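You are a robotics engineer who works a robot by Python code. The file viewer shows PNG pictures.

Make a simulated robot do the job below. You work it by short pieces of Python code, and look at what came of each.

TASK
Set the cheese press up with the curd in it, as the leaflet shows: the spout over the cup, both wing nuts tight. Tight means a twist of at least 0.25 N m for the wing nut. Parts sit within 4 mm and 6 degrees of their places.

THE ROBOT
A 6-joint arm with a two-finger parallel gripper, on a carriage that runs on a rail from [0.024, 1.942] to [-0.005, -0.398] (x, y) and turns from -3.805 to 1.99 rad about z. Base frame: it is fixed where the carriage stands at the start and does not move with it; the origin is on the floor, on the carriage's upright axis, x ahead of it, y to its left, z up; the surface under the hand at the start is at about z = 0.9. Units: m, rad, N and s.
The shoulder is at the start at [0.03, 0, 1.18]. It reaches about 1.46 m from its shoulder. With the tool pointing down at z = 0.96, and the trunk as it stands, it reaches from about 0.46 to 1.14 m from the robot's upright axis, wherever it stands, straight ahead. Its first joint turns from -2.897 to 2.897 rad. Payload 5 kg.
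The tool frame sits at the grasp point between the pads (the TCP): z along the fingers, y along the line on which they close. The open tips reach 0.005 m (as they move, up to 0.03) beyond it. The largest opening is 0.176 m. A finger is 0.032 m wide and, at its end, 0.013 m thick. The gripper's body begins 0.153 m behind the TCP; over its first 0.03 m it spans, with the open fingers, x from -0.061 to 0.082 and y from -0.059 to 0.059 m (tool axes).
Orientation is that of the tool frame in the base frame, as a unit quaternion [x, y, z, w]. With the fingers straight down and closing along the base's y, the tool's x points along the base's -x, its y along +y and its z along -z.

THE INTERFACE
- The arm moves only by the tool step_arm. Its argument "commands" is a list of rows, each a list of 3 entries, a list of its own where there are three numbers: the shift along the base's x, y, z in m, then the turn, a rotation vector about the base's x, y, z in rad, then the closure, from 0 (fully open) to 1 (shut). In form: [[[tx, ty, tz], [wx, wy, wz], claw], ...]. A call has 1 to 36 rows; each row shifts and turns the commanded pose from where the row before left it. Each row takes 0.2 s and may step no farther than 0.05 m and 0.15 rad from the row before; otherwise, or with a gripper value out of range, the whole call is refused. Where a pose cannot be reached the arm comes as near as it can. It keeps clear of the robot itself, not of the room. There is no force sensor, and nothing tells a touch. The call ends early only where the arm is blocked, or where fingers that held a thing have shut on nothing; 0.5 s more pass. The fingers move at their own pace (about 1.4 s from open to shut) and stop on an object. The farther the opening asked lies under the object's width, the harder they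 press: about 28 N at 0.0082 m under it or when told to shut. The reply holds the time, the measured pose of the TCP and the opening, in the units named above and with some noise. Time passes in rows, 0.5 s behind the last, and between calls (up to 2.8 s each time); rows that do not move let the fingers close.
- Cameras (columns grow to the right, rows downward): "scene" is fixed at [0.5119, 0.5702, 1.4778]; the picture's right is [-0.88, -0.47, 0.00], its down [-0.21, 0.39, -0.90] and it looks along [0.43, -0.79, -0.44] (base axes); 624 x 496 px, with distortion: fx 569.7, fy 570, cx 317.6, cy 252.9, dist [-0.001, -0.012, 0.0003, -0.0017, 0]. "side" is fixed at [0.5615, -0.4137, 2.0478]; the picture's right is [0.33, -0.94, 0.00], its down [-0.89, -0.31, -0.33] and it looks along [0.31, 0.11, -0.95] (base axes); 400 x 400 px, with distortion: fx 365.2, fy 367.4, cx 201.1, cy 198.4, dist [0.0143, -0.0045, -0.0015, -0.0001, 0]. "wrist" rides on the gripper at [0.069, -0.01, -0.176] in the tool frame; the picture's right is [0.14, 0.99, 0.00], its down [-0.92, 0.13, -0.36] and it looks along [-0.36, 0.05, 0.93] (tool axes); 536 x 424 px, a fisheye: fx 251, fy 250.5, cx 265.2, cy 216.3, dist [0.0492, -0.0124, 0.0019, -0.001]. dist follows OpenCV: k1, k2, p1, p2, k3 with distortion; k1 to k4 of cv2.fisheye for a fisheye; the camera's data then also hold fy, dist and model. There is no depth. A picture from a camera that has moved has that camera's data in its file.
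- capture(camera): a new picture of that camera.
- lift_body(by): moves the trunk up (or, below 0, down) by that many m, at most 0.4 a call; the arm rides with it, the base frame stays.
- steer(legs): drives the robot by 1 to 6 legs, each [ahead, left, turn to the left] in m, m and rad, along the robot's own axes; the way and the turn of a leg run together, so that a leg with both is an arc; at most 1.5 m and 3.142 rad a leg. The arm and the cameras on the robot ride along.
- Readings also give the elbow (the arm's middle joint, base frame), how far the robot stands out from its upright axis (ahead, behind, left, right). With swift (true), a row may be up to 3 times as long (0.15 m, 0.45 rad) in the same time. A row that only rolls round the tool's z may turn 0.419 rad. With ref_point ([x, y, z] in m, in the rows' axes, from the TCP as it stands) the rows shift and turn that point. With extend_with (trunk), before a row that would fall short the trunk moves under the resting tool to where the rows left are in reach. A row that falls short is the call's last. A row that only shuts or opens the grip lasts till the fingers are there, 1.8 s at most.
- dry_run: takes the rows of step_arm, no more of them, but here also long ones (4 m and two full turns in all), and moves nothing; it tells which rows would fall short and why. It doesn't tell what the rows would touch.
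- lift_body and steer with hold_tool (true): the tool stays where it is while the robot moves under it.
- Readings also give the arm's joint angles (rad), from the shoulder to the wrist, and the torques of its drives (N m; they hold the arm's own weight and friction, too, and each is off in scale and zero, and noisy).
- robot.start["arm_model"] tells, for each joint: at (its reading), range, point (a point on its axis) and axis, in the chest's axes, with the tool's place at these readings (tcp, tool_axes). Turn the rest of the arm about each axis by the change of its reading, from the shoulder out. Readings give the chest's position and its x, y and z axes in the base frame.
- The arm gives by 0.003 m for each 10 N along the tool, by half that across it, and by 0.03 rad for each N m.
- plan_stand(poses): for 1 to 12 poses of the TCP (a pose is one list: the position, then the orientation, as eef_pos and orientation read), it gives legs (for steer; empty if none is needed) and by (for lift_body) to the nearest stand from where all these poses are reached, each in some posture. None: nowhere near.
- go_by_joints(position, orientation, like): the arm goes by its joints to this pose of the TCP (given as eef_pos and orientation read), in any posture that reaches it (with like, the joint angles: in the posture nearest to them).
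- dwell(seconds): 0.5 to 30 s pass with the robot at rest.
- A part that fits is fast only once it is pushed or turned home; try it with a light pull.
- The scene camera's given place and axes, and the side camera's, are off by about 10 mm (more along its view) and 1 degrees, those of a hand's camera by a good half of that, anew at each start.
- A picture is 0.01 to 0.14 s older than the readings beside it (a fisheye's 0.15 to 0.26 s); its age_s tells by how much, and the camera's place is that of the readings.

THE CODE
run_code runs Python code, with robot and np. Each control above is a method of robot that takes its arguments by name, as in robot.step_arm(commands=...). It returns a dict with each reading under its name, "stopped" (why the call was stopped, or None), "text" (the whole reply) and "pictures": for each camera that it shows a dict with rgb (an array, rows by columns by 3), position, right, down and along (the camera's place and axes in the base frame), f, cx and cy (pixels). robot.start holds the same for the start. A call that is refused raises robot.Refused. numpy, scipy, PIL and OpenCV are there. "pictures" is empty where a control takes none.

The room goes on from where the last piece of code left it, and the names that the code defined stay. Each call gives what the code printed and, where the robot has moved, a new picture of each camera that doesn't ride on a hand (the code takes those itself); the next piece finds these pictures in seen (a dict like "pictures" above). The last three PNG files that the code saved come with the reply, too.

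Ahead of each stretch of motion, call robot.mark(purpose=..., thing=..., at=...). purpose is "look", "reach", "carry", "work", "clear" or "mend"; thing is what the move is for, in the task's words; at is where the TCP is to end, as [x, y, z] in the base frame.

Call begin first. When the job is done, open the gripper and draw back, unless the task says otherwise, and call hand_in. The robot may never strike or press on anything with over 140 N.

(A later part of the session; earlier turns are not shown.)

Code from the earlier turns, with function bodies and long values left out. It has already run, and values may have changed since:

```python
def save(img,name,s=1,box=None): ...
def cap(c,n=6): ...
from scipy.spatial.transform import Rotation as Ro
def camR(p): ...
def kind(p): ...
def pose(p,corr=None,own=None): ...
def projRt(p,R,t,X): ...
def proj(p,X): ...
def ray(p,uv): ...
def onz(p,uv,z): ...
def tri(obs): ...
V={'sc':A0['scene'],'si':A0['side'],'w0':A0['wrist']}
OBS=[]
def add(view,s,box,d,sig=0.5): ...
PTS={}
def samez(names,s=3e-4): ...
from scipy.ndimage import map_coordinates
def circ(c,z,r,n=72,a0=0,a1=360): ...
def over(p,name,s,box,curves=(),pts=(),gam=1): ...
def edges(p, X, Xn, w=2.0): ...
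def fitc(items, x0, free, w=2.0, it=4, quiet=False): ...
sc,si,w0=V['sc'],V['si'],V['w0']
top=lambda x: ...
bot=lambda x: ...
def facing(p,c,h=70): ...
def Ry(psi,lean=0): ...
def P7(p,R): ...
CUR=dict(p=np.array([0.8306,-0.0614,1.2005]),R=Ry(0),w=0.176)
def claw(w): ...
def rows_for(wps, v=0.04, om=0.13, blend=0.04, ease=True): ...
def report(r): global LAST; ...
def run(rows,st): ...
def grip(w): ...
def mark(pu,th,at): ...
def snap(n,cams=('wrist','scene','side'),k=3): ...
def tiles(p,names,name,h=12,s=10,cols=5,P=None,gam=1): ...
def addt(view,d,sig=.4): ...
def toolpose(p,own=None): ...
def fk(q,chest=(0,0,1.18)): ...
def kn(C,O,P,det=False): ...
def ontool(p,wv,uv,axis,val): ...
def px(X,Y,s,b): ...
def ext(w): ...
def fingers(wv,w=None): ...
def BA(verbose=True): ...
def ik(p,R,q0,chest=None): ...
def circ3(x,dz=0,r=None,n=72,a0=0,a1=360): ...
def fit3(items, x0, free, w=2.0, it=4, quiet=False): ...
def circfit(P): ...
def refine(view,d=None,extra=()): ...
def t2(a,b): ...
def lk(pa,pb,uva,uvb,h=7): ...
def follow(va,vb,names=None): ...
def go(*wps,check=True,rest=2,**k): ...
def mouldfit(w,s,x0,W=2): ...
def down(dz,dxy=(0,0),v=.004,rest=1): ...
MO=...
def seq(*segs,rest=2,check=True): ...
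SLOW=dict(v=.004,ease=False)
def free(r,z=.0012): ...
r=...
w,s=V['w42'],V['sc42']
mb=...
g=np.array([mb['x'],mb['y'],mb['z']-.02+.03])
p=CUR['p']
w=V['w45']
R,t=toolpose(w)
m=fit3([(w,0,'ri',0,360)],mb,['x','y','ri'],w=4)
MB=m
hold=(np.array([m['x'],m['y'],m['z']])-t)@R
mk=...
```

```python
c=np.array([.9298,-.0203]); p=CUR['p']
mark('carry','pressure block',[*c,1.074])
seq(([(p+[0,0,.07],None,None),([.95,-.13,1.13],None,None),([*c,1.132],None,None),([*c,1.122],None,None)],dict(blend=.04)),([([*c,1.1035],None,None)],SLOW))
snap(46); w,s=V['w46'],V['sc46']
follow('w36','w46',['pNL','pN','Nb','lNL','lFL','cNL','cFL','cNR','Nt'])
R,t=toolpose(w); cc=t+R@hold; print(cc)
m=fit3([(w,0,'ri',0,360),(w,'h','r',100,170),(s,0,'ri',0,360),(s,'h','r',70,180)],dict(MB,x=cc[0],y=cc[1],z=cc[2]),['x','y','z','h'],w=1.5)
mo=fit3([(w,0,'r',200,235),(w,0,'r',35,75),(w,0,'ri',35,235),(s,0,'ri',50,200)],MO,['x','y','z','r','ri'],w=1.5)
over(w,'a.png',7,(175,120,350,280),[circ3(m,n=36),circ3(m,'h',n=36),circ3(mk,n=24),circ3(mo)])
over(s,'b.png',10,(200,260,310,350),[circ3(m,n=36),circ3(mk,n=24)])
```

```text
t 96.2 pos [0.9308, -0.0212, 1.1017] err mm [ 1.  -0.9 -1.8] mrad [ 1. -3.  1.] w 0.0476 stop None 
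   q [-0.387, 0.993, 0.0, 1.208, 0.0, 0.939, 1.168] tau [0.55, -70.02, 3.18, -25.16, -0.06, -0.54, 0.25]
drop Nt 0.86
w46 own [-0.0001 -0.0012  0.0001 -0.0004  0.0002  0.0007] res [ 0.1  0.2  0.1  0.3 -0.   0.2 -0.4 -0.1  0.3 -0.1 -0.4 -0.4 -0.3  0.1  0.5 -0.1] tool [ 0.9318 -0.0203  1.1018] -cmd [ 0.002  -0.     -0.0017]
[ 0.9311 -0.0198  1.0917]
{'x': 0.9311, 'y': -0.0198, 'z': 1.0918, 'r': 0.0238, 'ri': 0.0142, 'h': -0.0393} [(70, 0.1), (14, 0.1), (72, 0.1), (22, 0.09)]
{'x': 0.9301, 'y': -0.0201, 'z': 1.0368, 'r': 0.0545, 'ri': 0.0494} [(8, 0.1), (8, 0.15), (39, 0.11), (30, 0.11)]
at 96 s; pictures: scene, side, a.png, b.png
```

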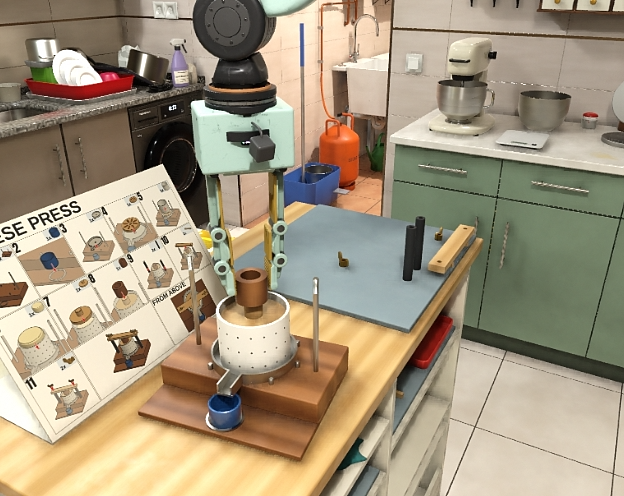

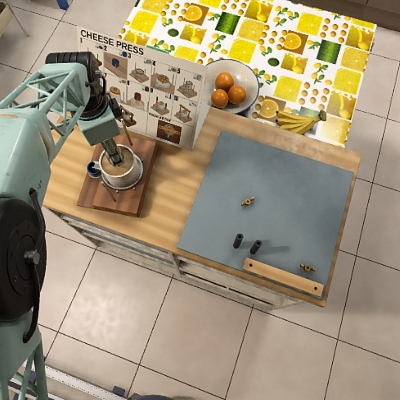

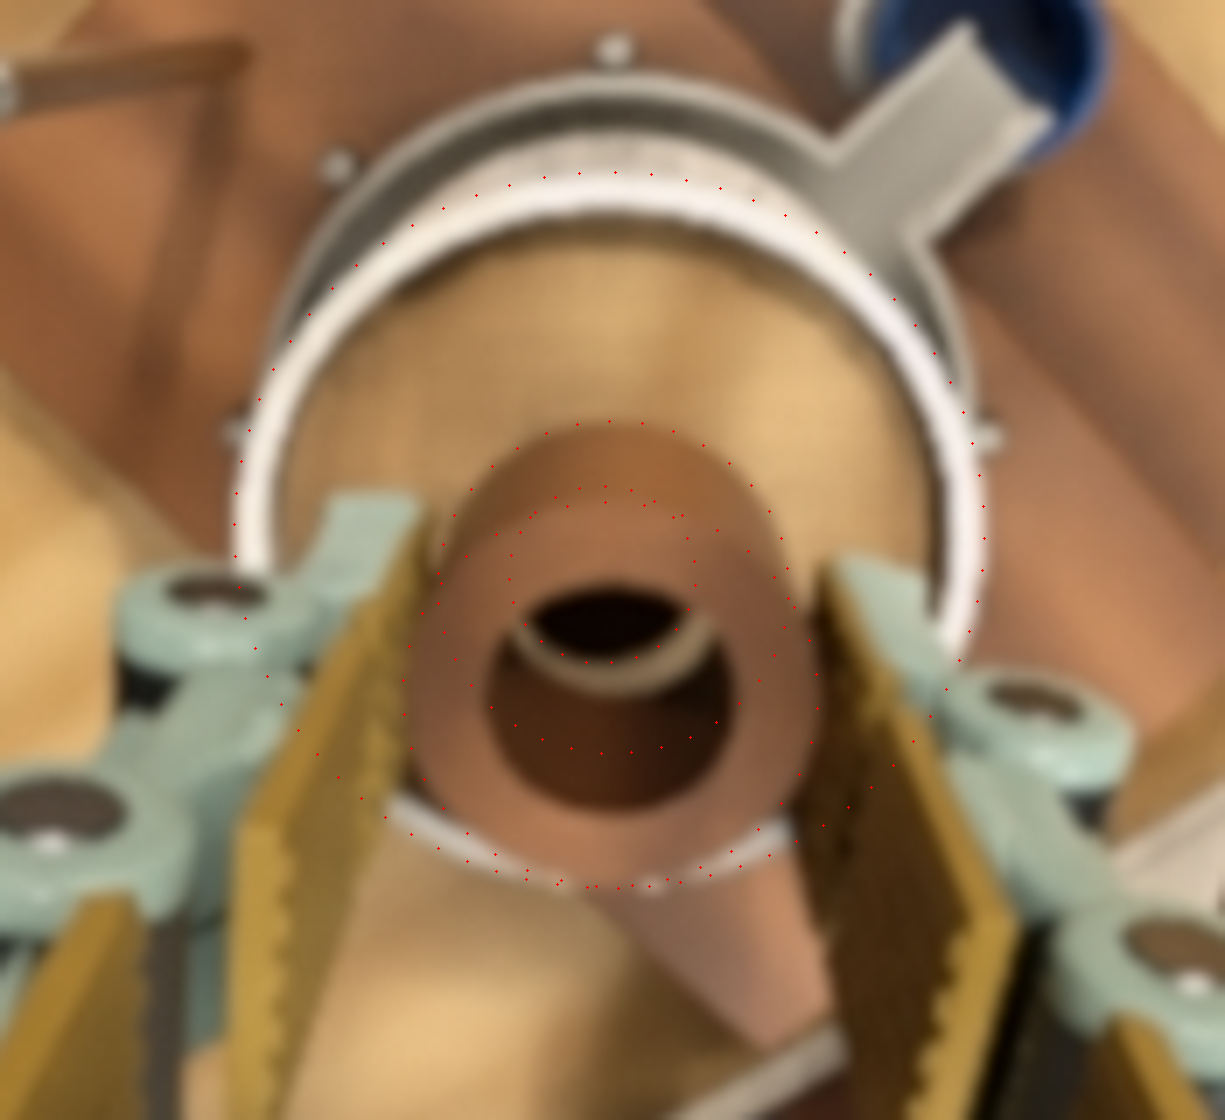

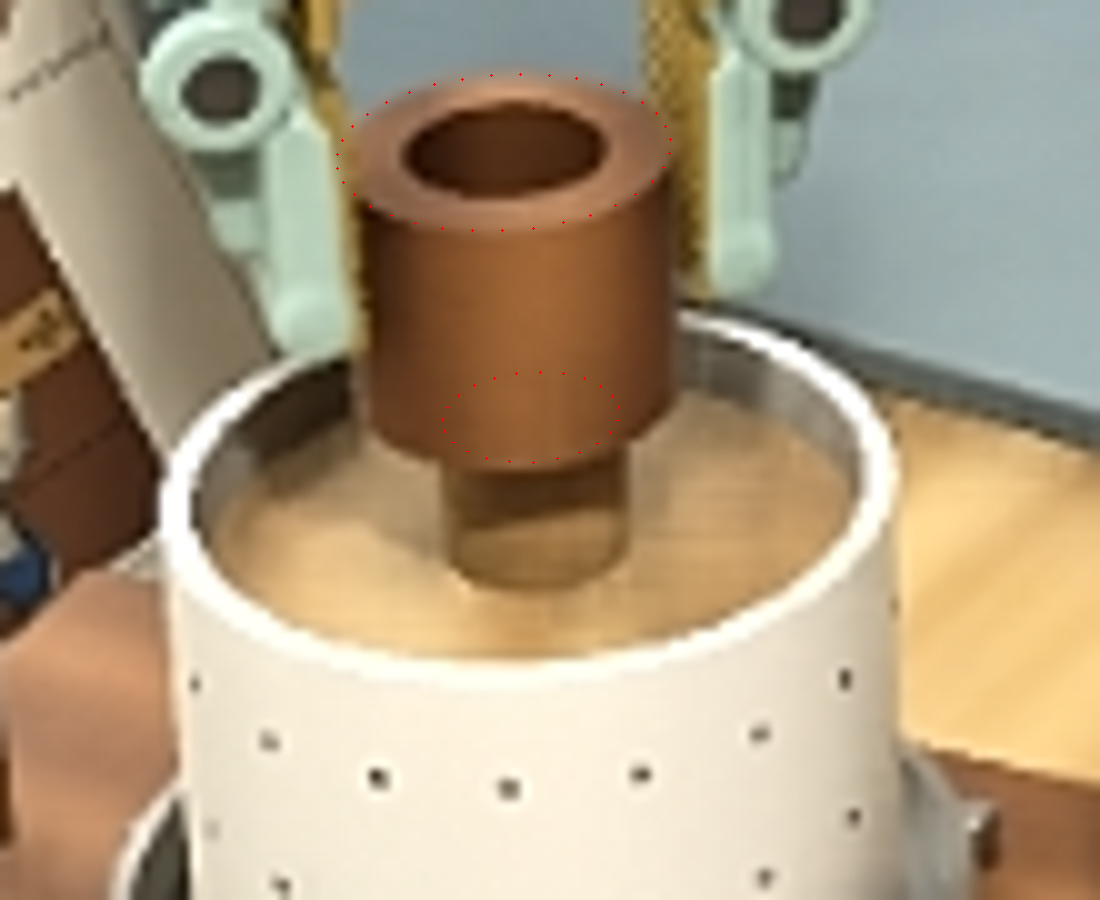

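```python
r=down(.011,(-.0011,-.0005),v=.003)
if free(r,.0005): r=down(.018,v=.006)
snap(47); w,s=V['w47'],V['sc47']
save(w['rgb'],'a.png',7,(175,120,350,280))
save(s['rgb'],'b.png',10,(200,260,310,350))
```

```text
t 97.4 pos [0.9291, -0.022, 1.0899] err mm [ 0.4 -1.2 -2.6] mrad [-1. -2.  1.] w 0.0476 stop None 
   q [-0.387, 1.0, 0.0, 1.216, 0.0, 0.925, 1.168] tau [-1.29, -68.29, 2.0, -27.95, -0.32, -0.55, 0.6]
t 98.4 pos [0.9303, -0.0199, 1.075] err mm [1.6 0.9 0.5] mrad [-1. -2.  1.] w 0.0476 stop None 
   q [-0.387, 1.016, 0.0, 1.218, 0.0, 0.908, 1.169] tau [-1.75, -68.1, 1.61, -25.51, -0.09, -0.77, 0.27]
at 98 s; pictures: scene, side, a.png, b.png
```

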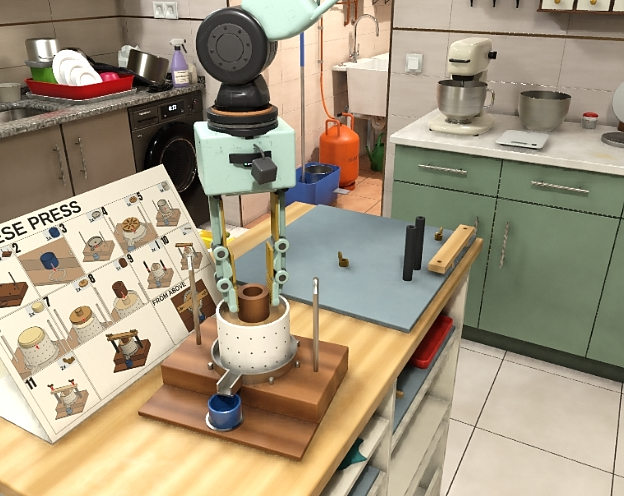

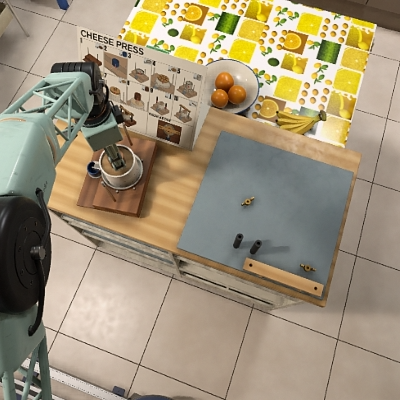

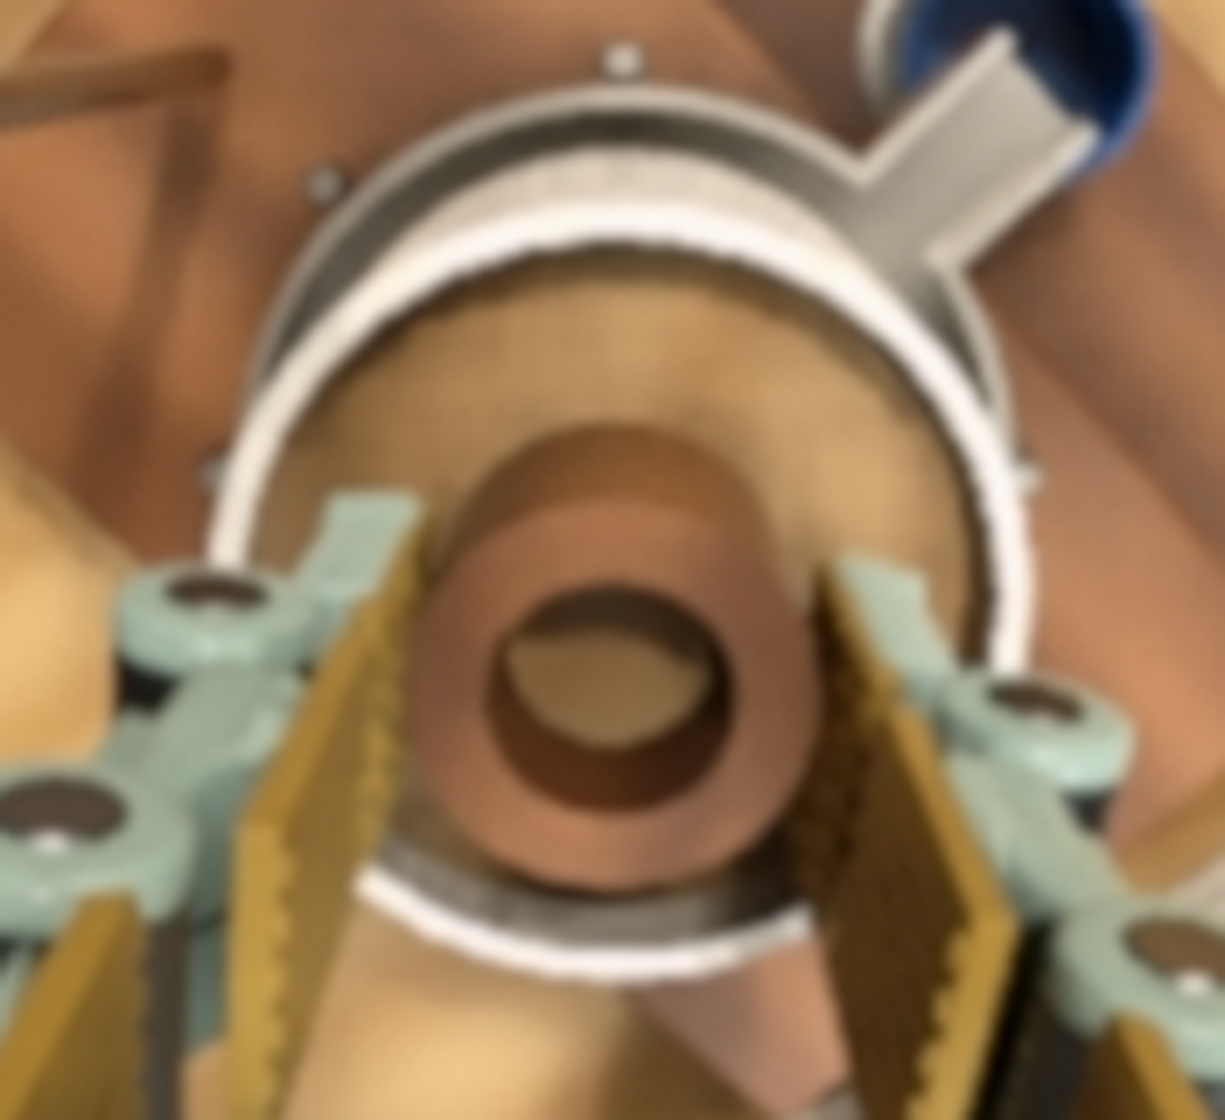

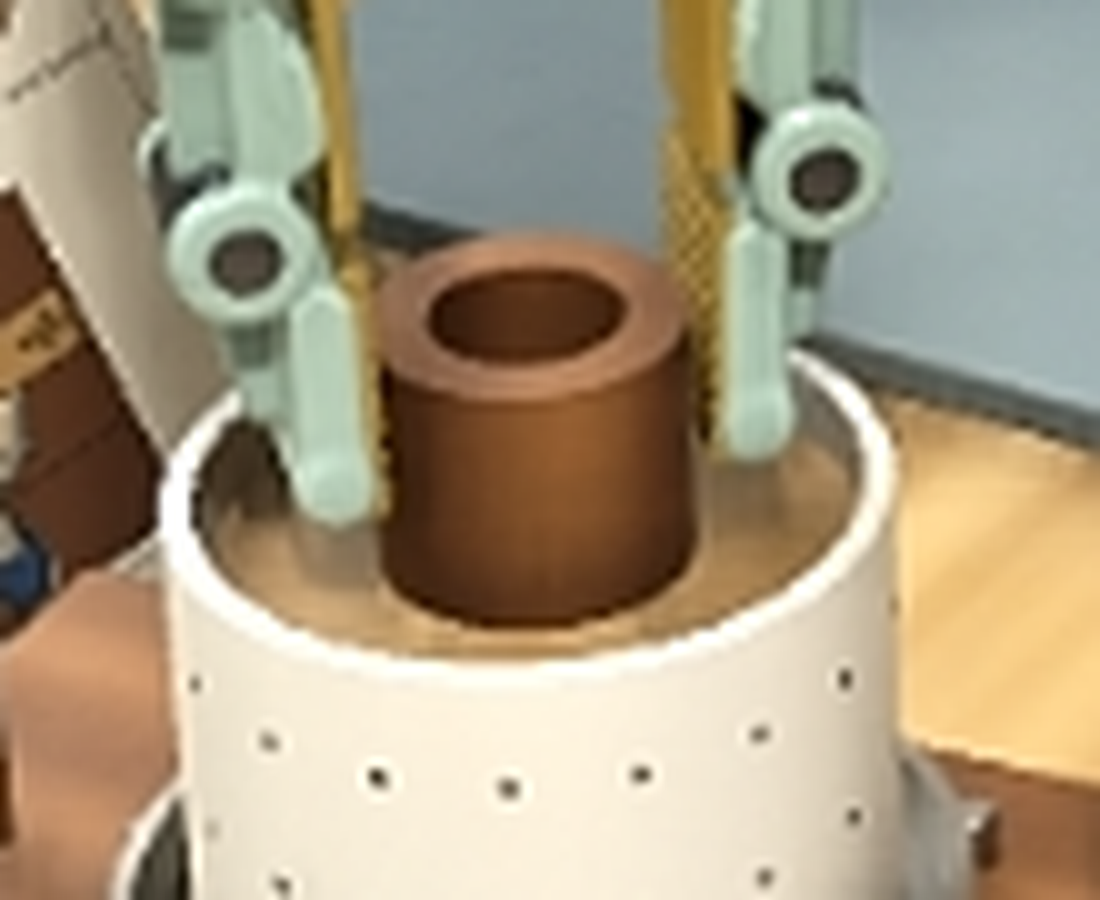

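```python
mark('clear','pressure block',CUR['p']+[0,0,.04])
grip(.062)
snap(48)
OBS[:]=[o for o in OBS if o[0] not in('w20','w15','w17','w24','w25','w30','w31','w32','w37','w41','w43','w46')]
BA(['Nt','Ft','Nb','Fb','s1','s2','h1','h2','n1','n2','mat1'])
g=np.r_[PTS['s1'][:2],PTS['s1'][2]+.001]
mark('reach','sleeve',g)
p=CUR['p']
go((p+[0,0,.045],None,None),([.935,-.13,1.125],None,None),([g[0],g[1],1.115],None,.05),([g[0],g[1],1.07],None,None),blend=.03,rest=2)
snap(49); w=V['w49']
print(toolpose(w)[1])
over(w,'a.png',4,(100,70,440,330),pts=[PTS[k] for k in('s1','s2','h1','n1')])
ms=fit3([(w,0,'r',200,430),(w,0,'ri',0,360)],dict(x=g[0],y=g[1],z=PTS['s1'][2],r=.011,ri=.0053),['x','y','r','ri'],w=3)
```

```text
t 99.2 pos [0.9298, -0.0205, 1.0739] err mm [ 1.1  0.3 -0.6] mrad [-1. -2.  1.] w 0.062 stop None 
   q [-0.387, 1.018, 0.0, 1.22, 0.0, 0.904, 1.168] tau [-0.7, -67.8, 4.0, -26.3, 0.05, -0.59, 0.12]
rms 0.20663049539067477 [('sc', 'Ft', array([-0.1, -1.2])), ('w4', 'pFR', array([0. , 1.3]))]
{'scene': array([ 0.0012,  0.0005, -0.0058,  0.0041,  0.0089,  0.002 ]), 'side': array([ 0.0008, -0.0086,  0.0083, -0.0004,  0.0027,  0.0038]), 'wrist': array([ 0.0026, -0.0064, -0.0028, -0.0041,  0.0043, -0.0038])}
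w0 [ 0.0004 -0.0002  0.0002  0.0003 -0.0005  0.0012] tool-meas [ 0.0009 -0.0003  0.0002] tool-cmd [ 0.0005 -0.0001  0.0005]
w1 [-0.0006  0.0002  0.0007  0.0009  0.0004 -0.0006] tool-meas [0.0007 0.0011 0.0017] tool-cmd [ 0.0014 -0.0006  0.    ]
w14 [-0.0009 -0.0004 -0.0003 -0.0007  0.0001 -0.0006] tool-meas [ 0.0016 -0.0008  0.0014] tool-cmd [-0.0011  0.0016 -0.0022]
w16 [-0.0007  0.0004  0.0002  0.0001  0.0001 -0.0001] tool-meas [ 0.0013 -0.0005  0.0023] tool-cmd [-0.0005 -0.0003  0.0049]
w21 [-0.0004  0.0001 -0.0007 -0.0003  0.0007 -0.0005] tool-meas [-0.0005  0.0004  0.0013] tool-cmd [-0.0009  0.0012  0.0001]
w23 [-0.     -0.0002 -0.0001 -0.0005 -0.0011 -0.0008] tool-meas [0.0011 0.0004 0.0002] tool-cmd [ 0.0009 -0.0001 -0.0001]
w29 [ 0.0006 -0.0005 -0.0008  0.0004  0.0007  0.0001] tool-meas [ 0.0003 -0.0007  0.0011] tool-cmd [ 0.0034 -0.0008 -0.0029]
w36 [ 0.0005 -0.0005  0.     -0.0006 -0.0004  0.0007] tool-meas [ 0.0009 -0.0004  0.0002] tool-cmd [-0.001   0.0021 -0.0031]
w4 [ 0.0006  0.0004  0.0003 -0.0008 -0.0001  0.001 ] tool-meas [0.0013 0.0005 0.0002] tool-cmd [ 0.0032  0.0003 -0.0018]
w8 [-0.0001  0.0003 -0.0002  0.0006  0.0002  0.0003] tool-meas [ 0.0016 -0.0002 -0.0001] tool-cmd [ 0.0012 -0.0008 -0.0028]
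w9 [ 0.0003  0.0002  0.0007  0.0009 -0.0004 -0.0002] tool-meas [0.0004 0.0002 0.0013] tool-cmd [ 0.0007  0.     -0.0007]
Nt [ 0.8323 -0.0341  1.1048]
Ft [ 1.0303 -0.0075  1.1052]
Nb [ 0.8319 -0.0344  0.9473]
Fb [ 1.0303 -0.0075  0.9472]
s1 [ 0.8309 -0.4378  1.0283]
s2 [ 0.8299 -0.4932  1.0283]
h1 [ 0.7821 -0.4972  0.9365]
h2 [ 0.7795 -0.6972  0.9364]
n1 [ 0.975  -0.4312  0.9235]
n2 [ 0.8328 -0.6634  0.9234]
mat1 [ 0.7637 -0.2638  0.9065]
t 102.9 pos [0.8282, -0.4395, 1.0672] err mm [-2.7 -1.7 -2.8] mrad [-1.  3.  3.] w 0.0521 stop None 
   q [0.061, 0.824, 0.0, 1.731, 0.0, 0.59, 0.716] tau [-1.54, -59.5, 1.1, -22.1, -0.02, -0.39, 0.46]
[ 0.8294 -0.4379  1.068 ]
{'x': 0.8303, 'y': -0.4375, 'z': 1.0283, 'r': 0.0095, 'ri': 0.0039} [(45, 0.13), (72, 0.1)]
at 103 s; pictures: scene, side, a.png
```

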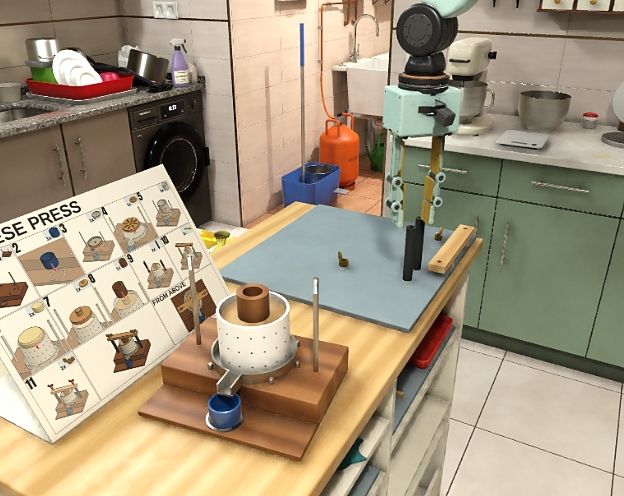

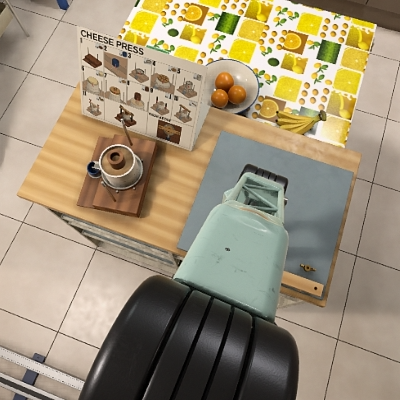

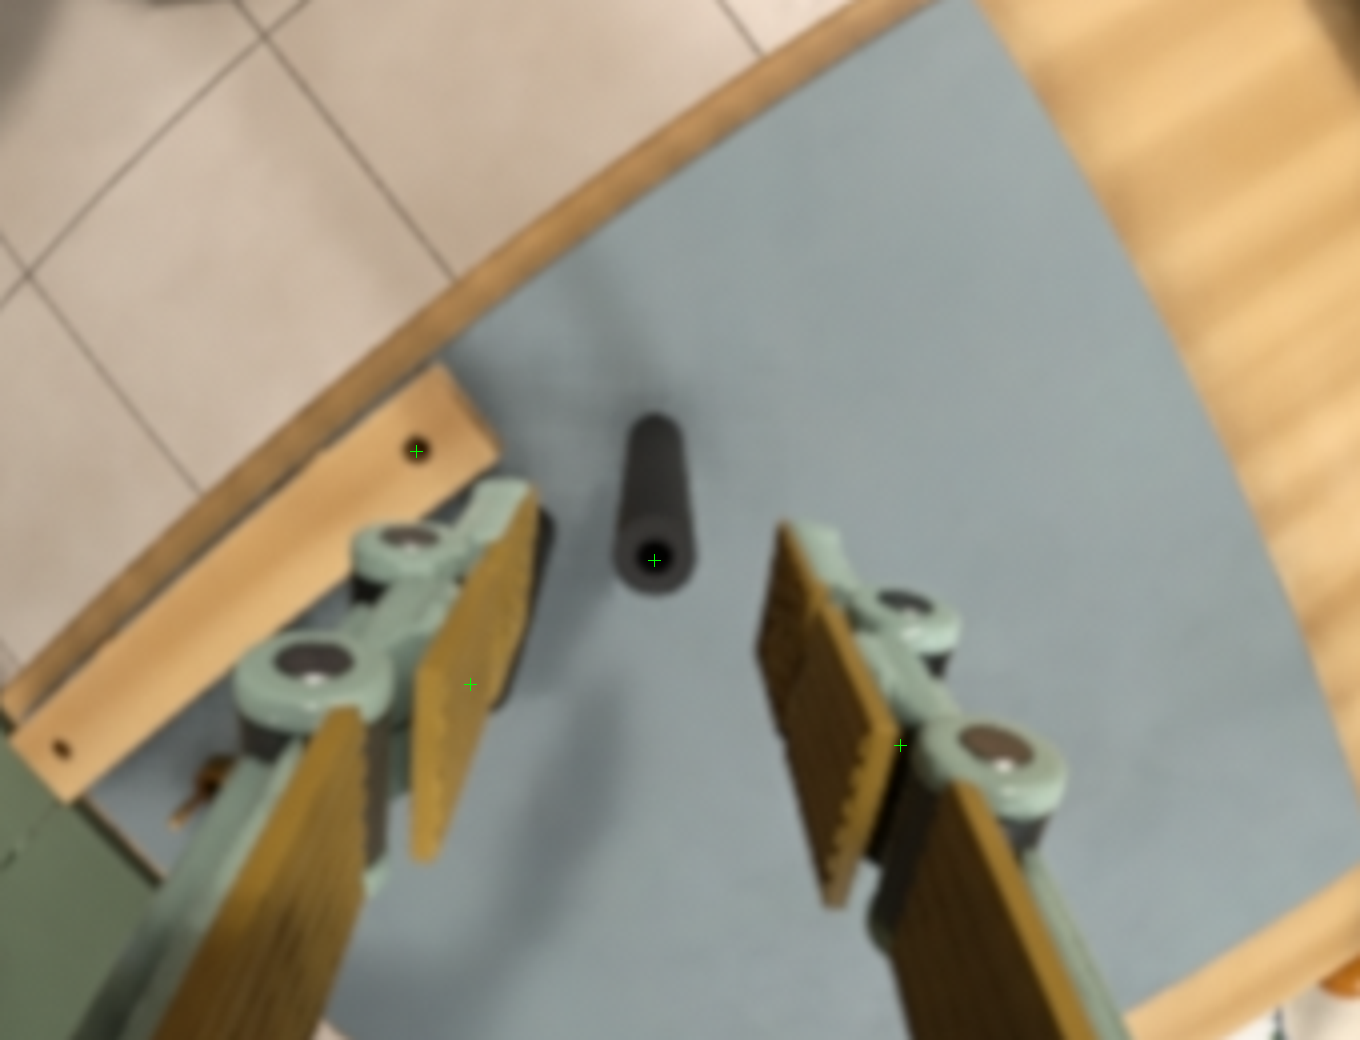

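```python
fit3([(V['w21'],0,'ri',0,360),(V['w21'],0,'r',150,260)],dict(x=PTS['s2'][0],y=PTS['s2'][1],z=PTS['s2'][2],r=.01,ri=.0045),['x','y','r','ri'],w=3)
for k in('w23','w29','w36'): fit3([(V[k],0,'r',170,310)],dict(x=PTS['Nt'][0],y=PTS['Nt'][1],z=PTS['Nt'][2],r=.004),['x','y','r'],w=3)
for k in('w20',): fit3([(V[k],0,'r',0,360)],dict(x=PTS['h1'][0],y=PTS['h1'][1],z=PTS['h1'][2],r=.0045),['x','y','r'],w=3)
fit3([(V['w28'],0,'r',0,360)],dict(x=PTS['h2'][0],y=PTS['h2'][1],z=PTS['h2'][2],r=.0045),['x','y','r'],w=3)
fit3([(V['w35'],0,'ri',0,360),(V['w35'],0,'r',170,280)],dict(x=PTS['n1'][0],y=PTS['n1'][1],z=PTS['n1'][2],ri=.0035,r=.009),['x','y','r','ri'],w=2)
g=np.array([.8305,-.4376,1.030])
go((g,None,.034),v=.01,rest=2)
snap(50); w=V['w50']
R,t=toolpose(w)
ms=fit3([(w,0,'r',200,430),(w,0,'ri',0,360)],ms,['x','y','r','ri'],w=3)
print((np.array([ms['x'],ms['y'],ms['z']])-t)@R,(Ro.from_matrix(R)*CUR['R'].inv()).as_rotvec())
over(w,'a.png',8,(200,150,330,270),[circ3(ms,n=24)],gam=.6)
```

```text
{'x': 0.8299, 'y': -0.4932, 'z': 1.0283, 'r': 0.0098, 'ri': 0.0044} [(72, 0.12), (22, 0.07)]
{'x': 0.8309, 'y': -0.0356, 'z': 1.1048, 'r': 0.0029} [(28, 0.04)]
{'x': 0.8318, 'y': -0.0347, 'z': 1.1048, 'r': 0.0035} [(28, 0.07)]
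{'x': 0.8324, 'y': -0.0339, 'z': 1.1048, 'r': 0.0037} [(28, 0.05)]
{'x': 0.7827, 'y': -0.4979, 'z': 0.9365, 'r': 0.0043} [(72, 0.07)]
{'x': 0.7804, 'y': -0.6966, 'z': 0.9364, 'r': 0.0042} [(72, 0.07)]
{'x': 0.9754, 'y': -0.4312, 'z': 0.9235, 'ri': 0.0037, 'r': 0.0085} [(72, 0.09), (22, 0.11)]
t 104.6 pos [0.8302, -0.4385, 1.0287] err mm [-0.3 -0.9 -1.3] mrad [ 3. -3.  3.] w 0.0356 stop None 
   q [0.065, 0.871, 0.0, 1.731, 0.007, 0.538, 0.707] tau [0.74, -59.17, 3.31, -19.19, 0.09, -0.46, 0.32]
{'x': 0.8313, 'y': -0.438, 'z': 1.0283, 'r': 0.0097, 'ri': 0.0041} [(44, 0.06), (72, 0.07)]
[-0.0001 -0.0005  0.0021] [ 0.0044 -0.0033  0.0059]
at 105 s; pictures: scene, side, a.png
```

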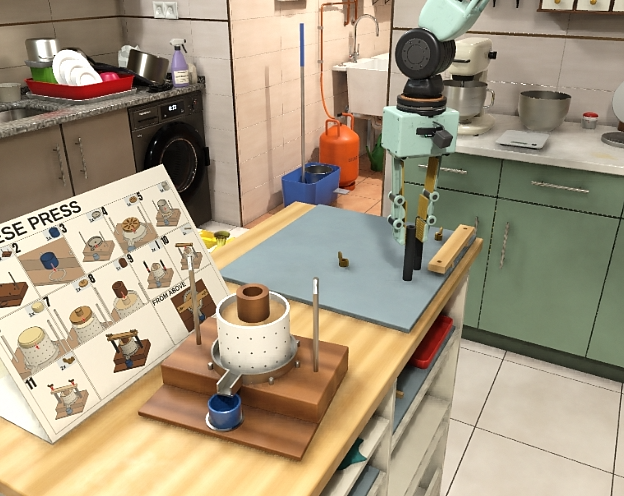

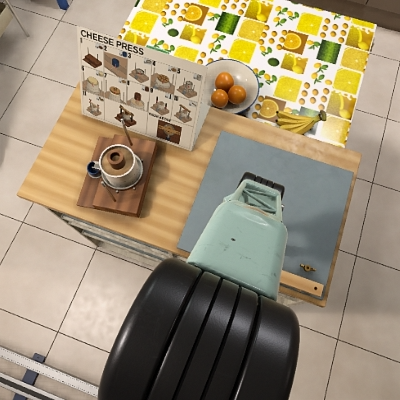

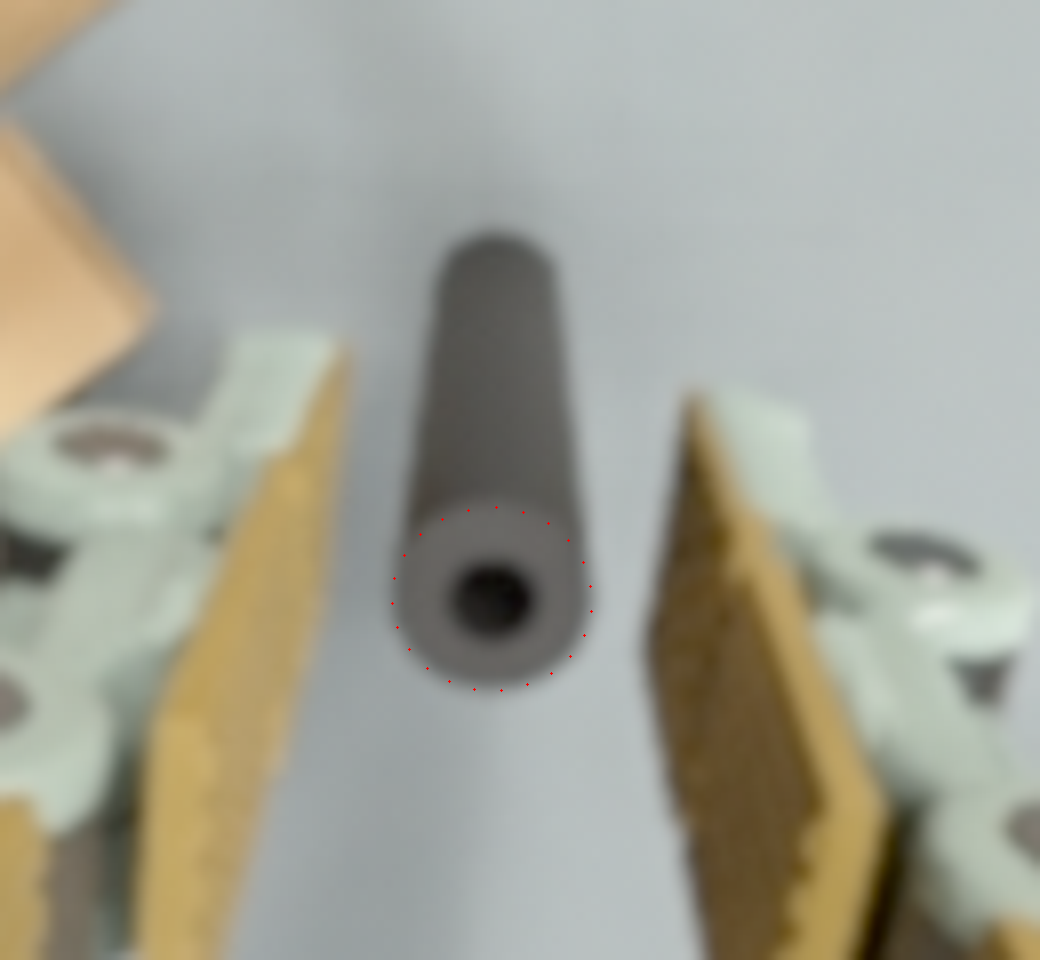

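```python
grip(.013)
snap(51)
Nt=PTS['Nt'].copy(); Ft=PTS['Ft'].copy()
c=Nt[:2]-[.0008,-.0002]; p=CUR['p']; zc=Nt[2]+.121
mark('carry','sleeve',[*c,1.068])
seq(([(p+[0,0,.06],None,None),([c[0],c[1]-.10,zc+.045],None,None),([*c,zc+.05],None,None)],dict(blend=.05)),rest=3)
snap(52); w,s=V['w52'],V['sc52']
print(toolpose(w)[1])
tiles(w,['pNL','pN','pNR','pFL','Nb','lNL','lFL','cNL','cFL','cNR','Nt','cFR','Ft','mat1','n1'],'a.png')
save(w['rgb'],'b.png',4,(100,70,440,330))
save(s['rgb'],'c.png',7,(260,130,380,310))
```

```text
t 105.5 pos [0.8304, -0.4385, 1.0284] err mm [-0.1 -0.9 -1.6] mrad [ 5. -4.  3.] w 0.0201 stop None 
   q [0.065, 0.871, 0.0, 1.731, 0.007, 0.536, 0.707] tau [-1.65, -58.89, 1.73, -20.87, 0.0, -0.54, 0.38]
t 109.0 pos [0.8319, -0.0369, 1.2745] err mm [ 0.4 -3.  -1.3] mrad [ 1. -3.  1.] w 0.0201 stop None 
   q [-0.41, 0.705, 0.0, 1.435, 0.002, 0.998, 1.189] tau [-1.0, -58.84, 2.87, -29.34, 0.03, -0.32, 0.34]
[ 0.8324 -0.0387  1.2749]
at 109 s; pictures: scene, side, a.png, b.png, c.png
```

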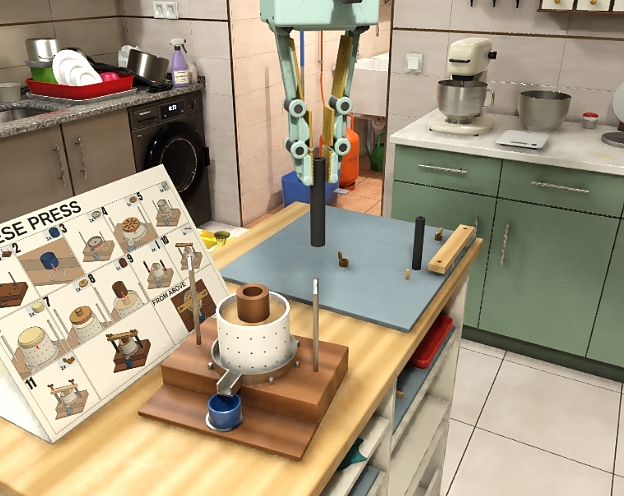

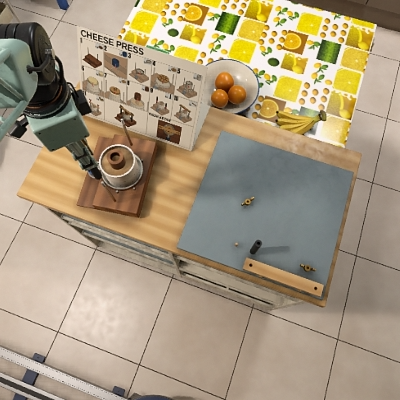

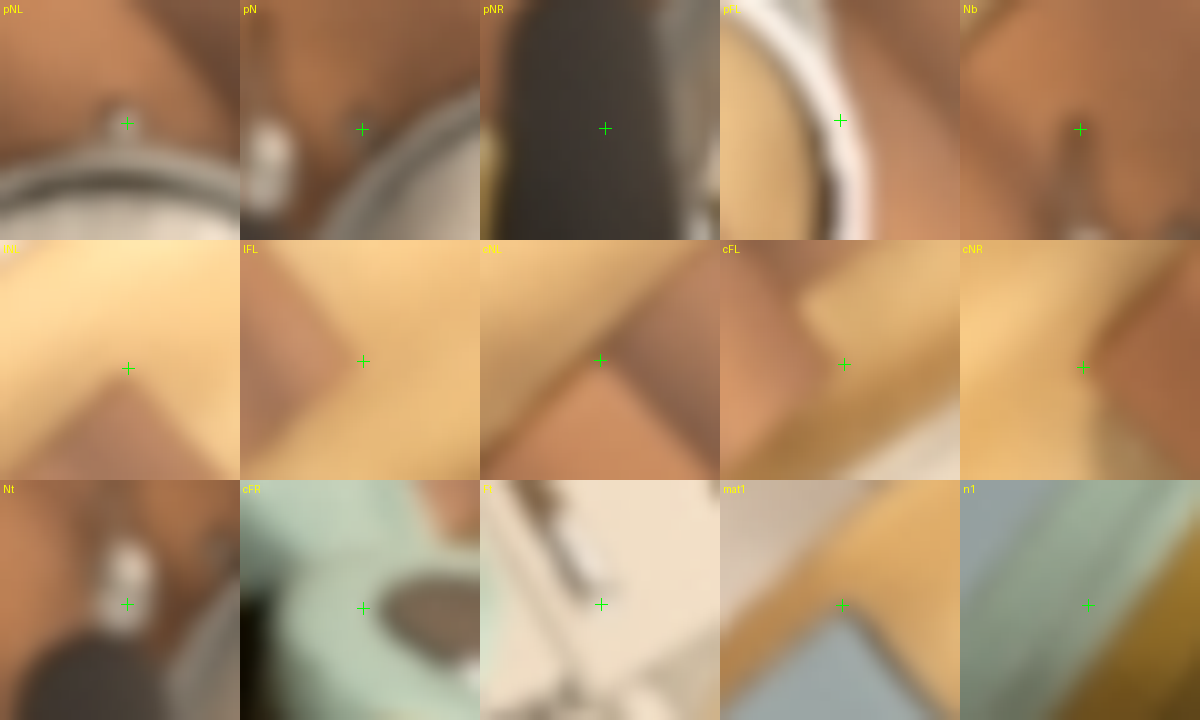

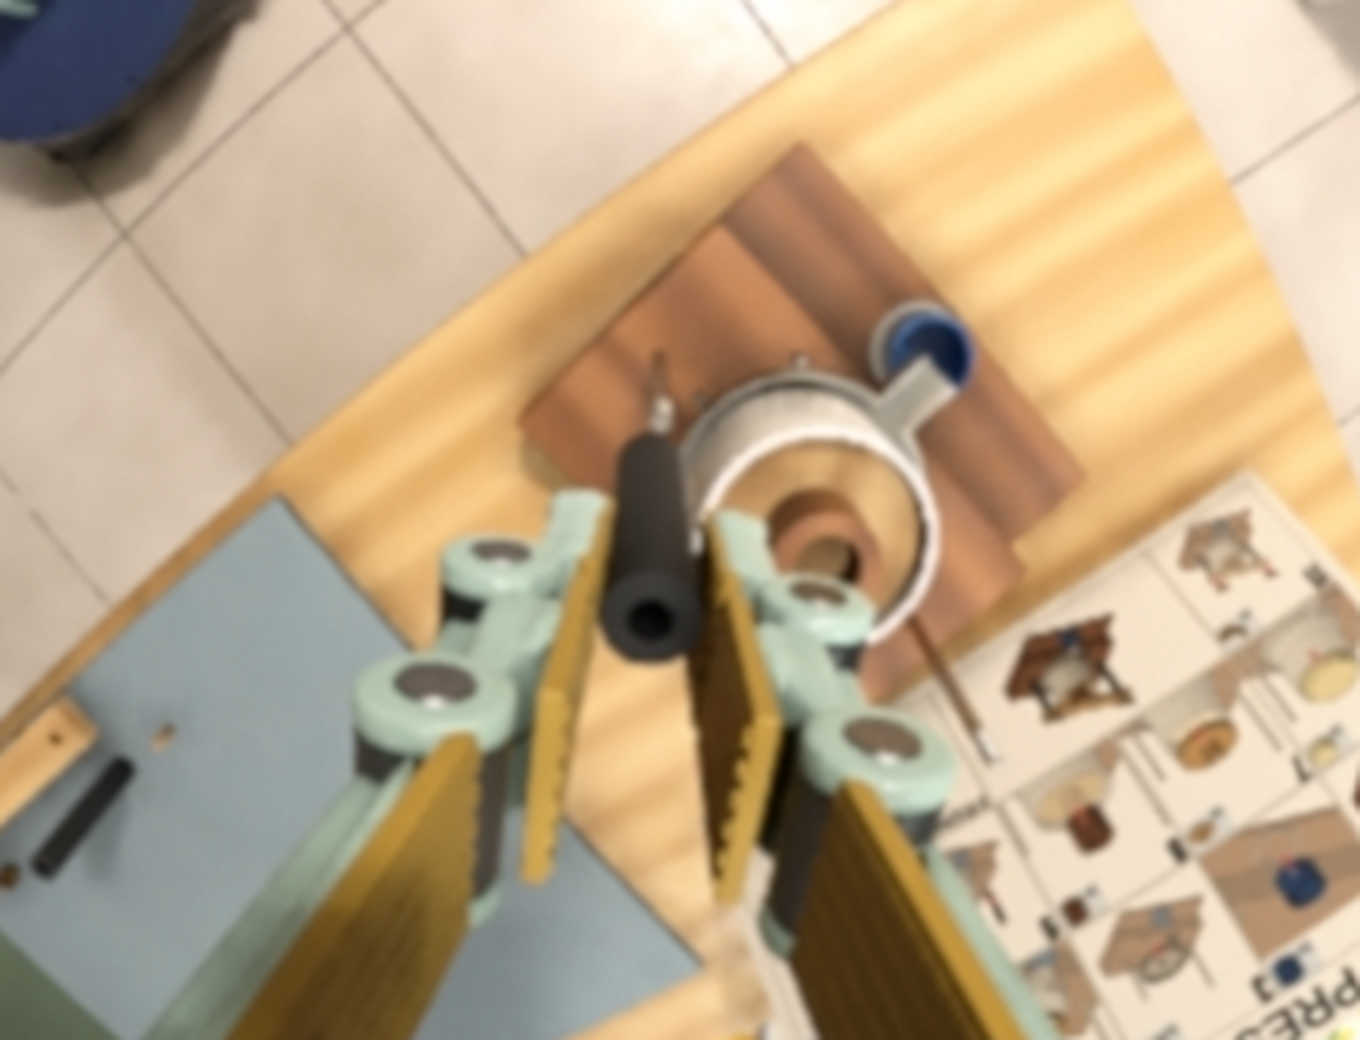

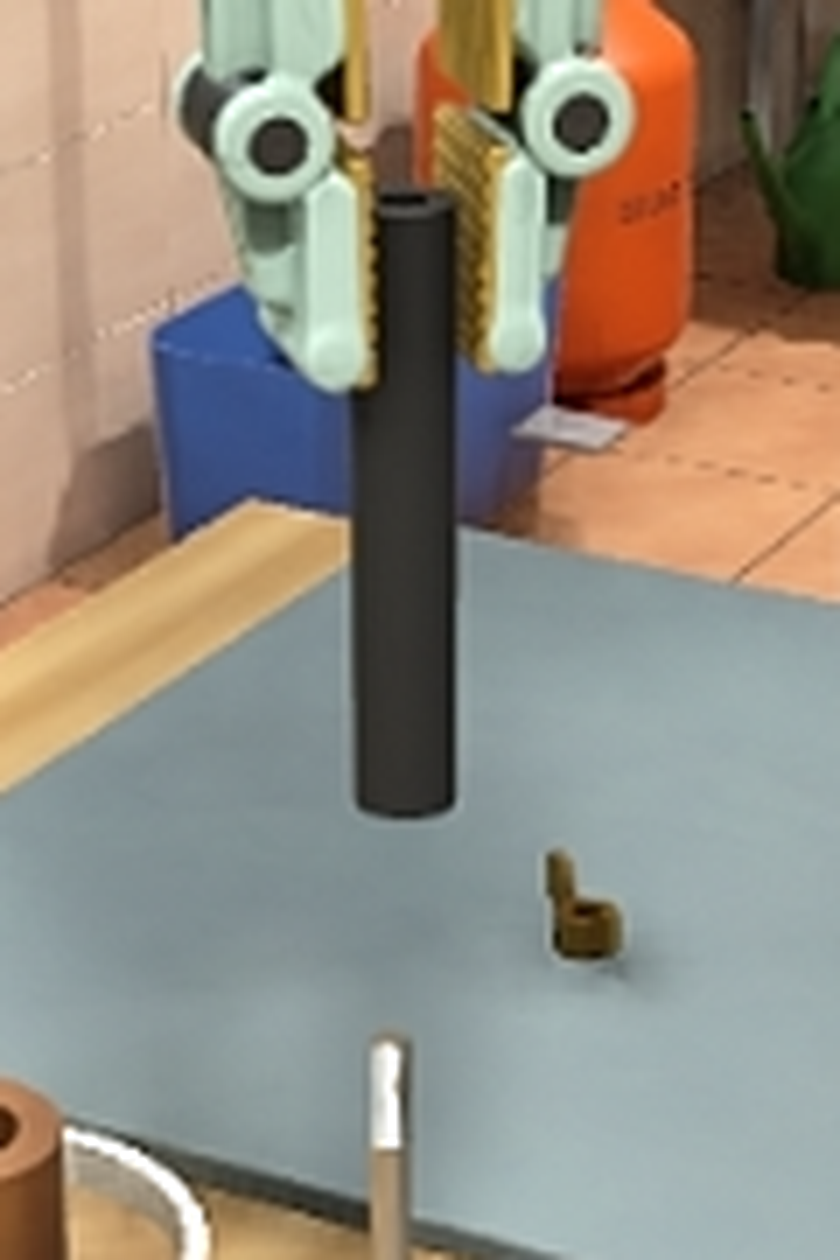

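```python
from scipy.ndimage import spline_filter
def edges(p,X,Xn,w=2.0):
    uv=proj(p,X); tg=proj(p,Xn)-uv; tg/=np.linalg.norm(tg,axis=1)[:,None]; nn=np.c_[tg[:,1],-tg[:,0]]
    ss=np.arange(-w-.7,w+.701,.05); q=uv[:,None,:]+ss[None,:,None]*nn[:,None,:]
    if '_sl' not in p: p['_sl']=[spline_filter(255*(np.clip(np.asarray(p['rgb'][:,:,c],float),0,255)/255)**2.2,3) for c in range(3)]
    I=np.stack([map_coordinates(p['_sl'][c],[q[...,1],q[...,0]],order=3,prefilter=False) for c in range(3)],-1)
    g=np.linalg.norm(I[:,28:]-I[:,:-28],axis=2); s2=ss[14:-14]; k=g.argmax(1)
    ok=(k>0)&(k<len(s2)-1)&(g.max(1)>1.5)
    return uv+s2[k][:,None]*nn,nn,ok,g.max(1)
fit3([(V['w50'],0,'r',200,430),(V['w50'],0,'ri',0,360)],ms,['x','y','r','ri'],w=2)
fit3([(V['w21'],0,'ri',0,360),(V['w21'],0,'r',150,260)],dict(x=PTS['s2'][0],y=PTS['s2'][1],z=PTS['s2'][2],r=.01,ri=.0045),['x','y','r','ri'],w=3)
for k in('w23','w29','w36'): fit3([(V[k],0,'r',140,320)],dict(x=PTS['Nt'][0],y=PTS['Nt'][1],z=PTS['Nt'][2],r=.004),['x','y','r'],w=3)
fit3([(V['w28'],0,'r',0,360)],dict(x=PTS['h2'][0],y=PTS['h2'][1],z=PTS['h2'][2],r=.0045),['x','y','r'],w=3)
fit3([(V['w35'],0,'ri',0,360),(V['w35'],0,'r',170,280)],dict(x=PTS['n1'][0],y=PTS['n1'][1],z=PTS['n1'][2],ri=.0035,r=.009),['x','y','r','ri'],w=2)
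uv=proj(V['w29'],Nt)[0].astype(int); save(V['w29']['rgb'],'a.png',16,(uv[0]-15,uv[1]-25,uv[0]+55,uv[1]+20))
uv=proj(V['w23'],Nt)[0].astype(int); save(V['w23']['rgb'],'b.png',12,(uv[0]-20,uv[1]-40,uv[0]+75,uv[1]+20))
save(V['si52']['rgb'],'c.png',16,(70,145,130,210))
```

```text
{'x': 0.8313, 'y': -0.4379, 'z': 1.0283, 'r': 0.01, 'ri': 0.0047} [(44, 0.05), (72, 0.05)]
{'x': 0.8299, 'y': -0.4932, 'z': 1.0283, 'r': 0.01, 'ri': 0.0047} [(72, 0.07), (22, 0.04)]
{'x': 0.831, 'y': -0.0355, 'z': 1.1048, 'r': 0.0031} [(36, 0.1)]
{'x': 0.832, 'y': -0.0344, 'z': 1.1048, 'r': 0.0039} [(36, 0.12)]
{'x': 0.8325, 'y': -0.0338, 'z': 1.1048, 'r': 0.004} [(36, 0.05)]
{'x': 0.7805, 'y': -0.6965, 'z': 0.9364, 'r': 0.0049} [(72, 0.07)]
{'x': 0.9754, 'y': -0.4311, 'z': 0.9235, 'ri': 0.0043, 'r': 0.009} [(72, 0.1), (22, 0.1)]
at 109 s; pictures: a.png, b.png, c.png
```

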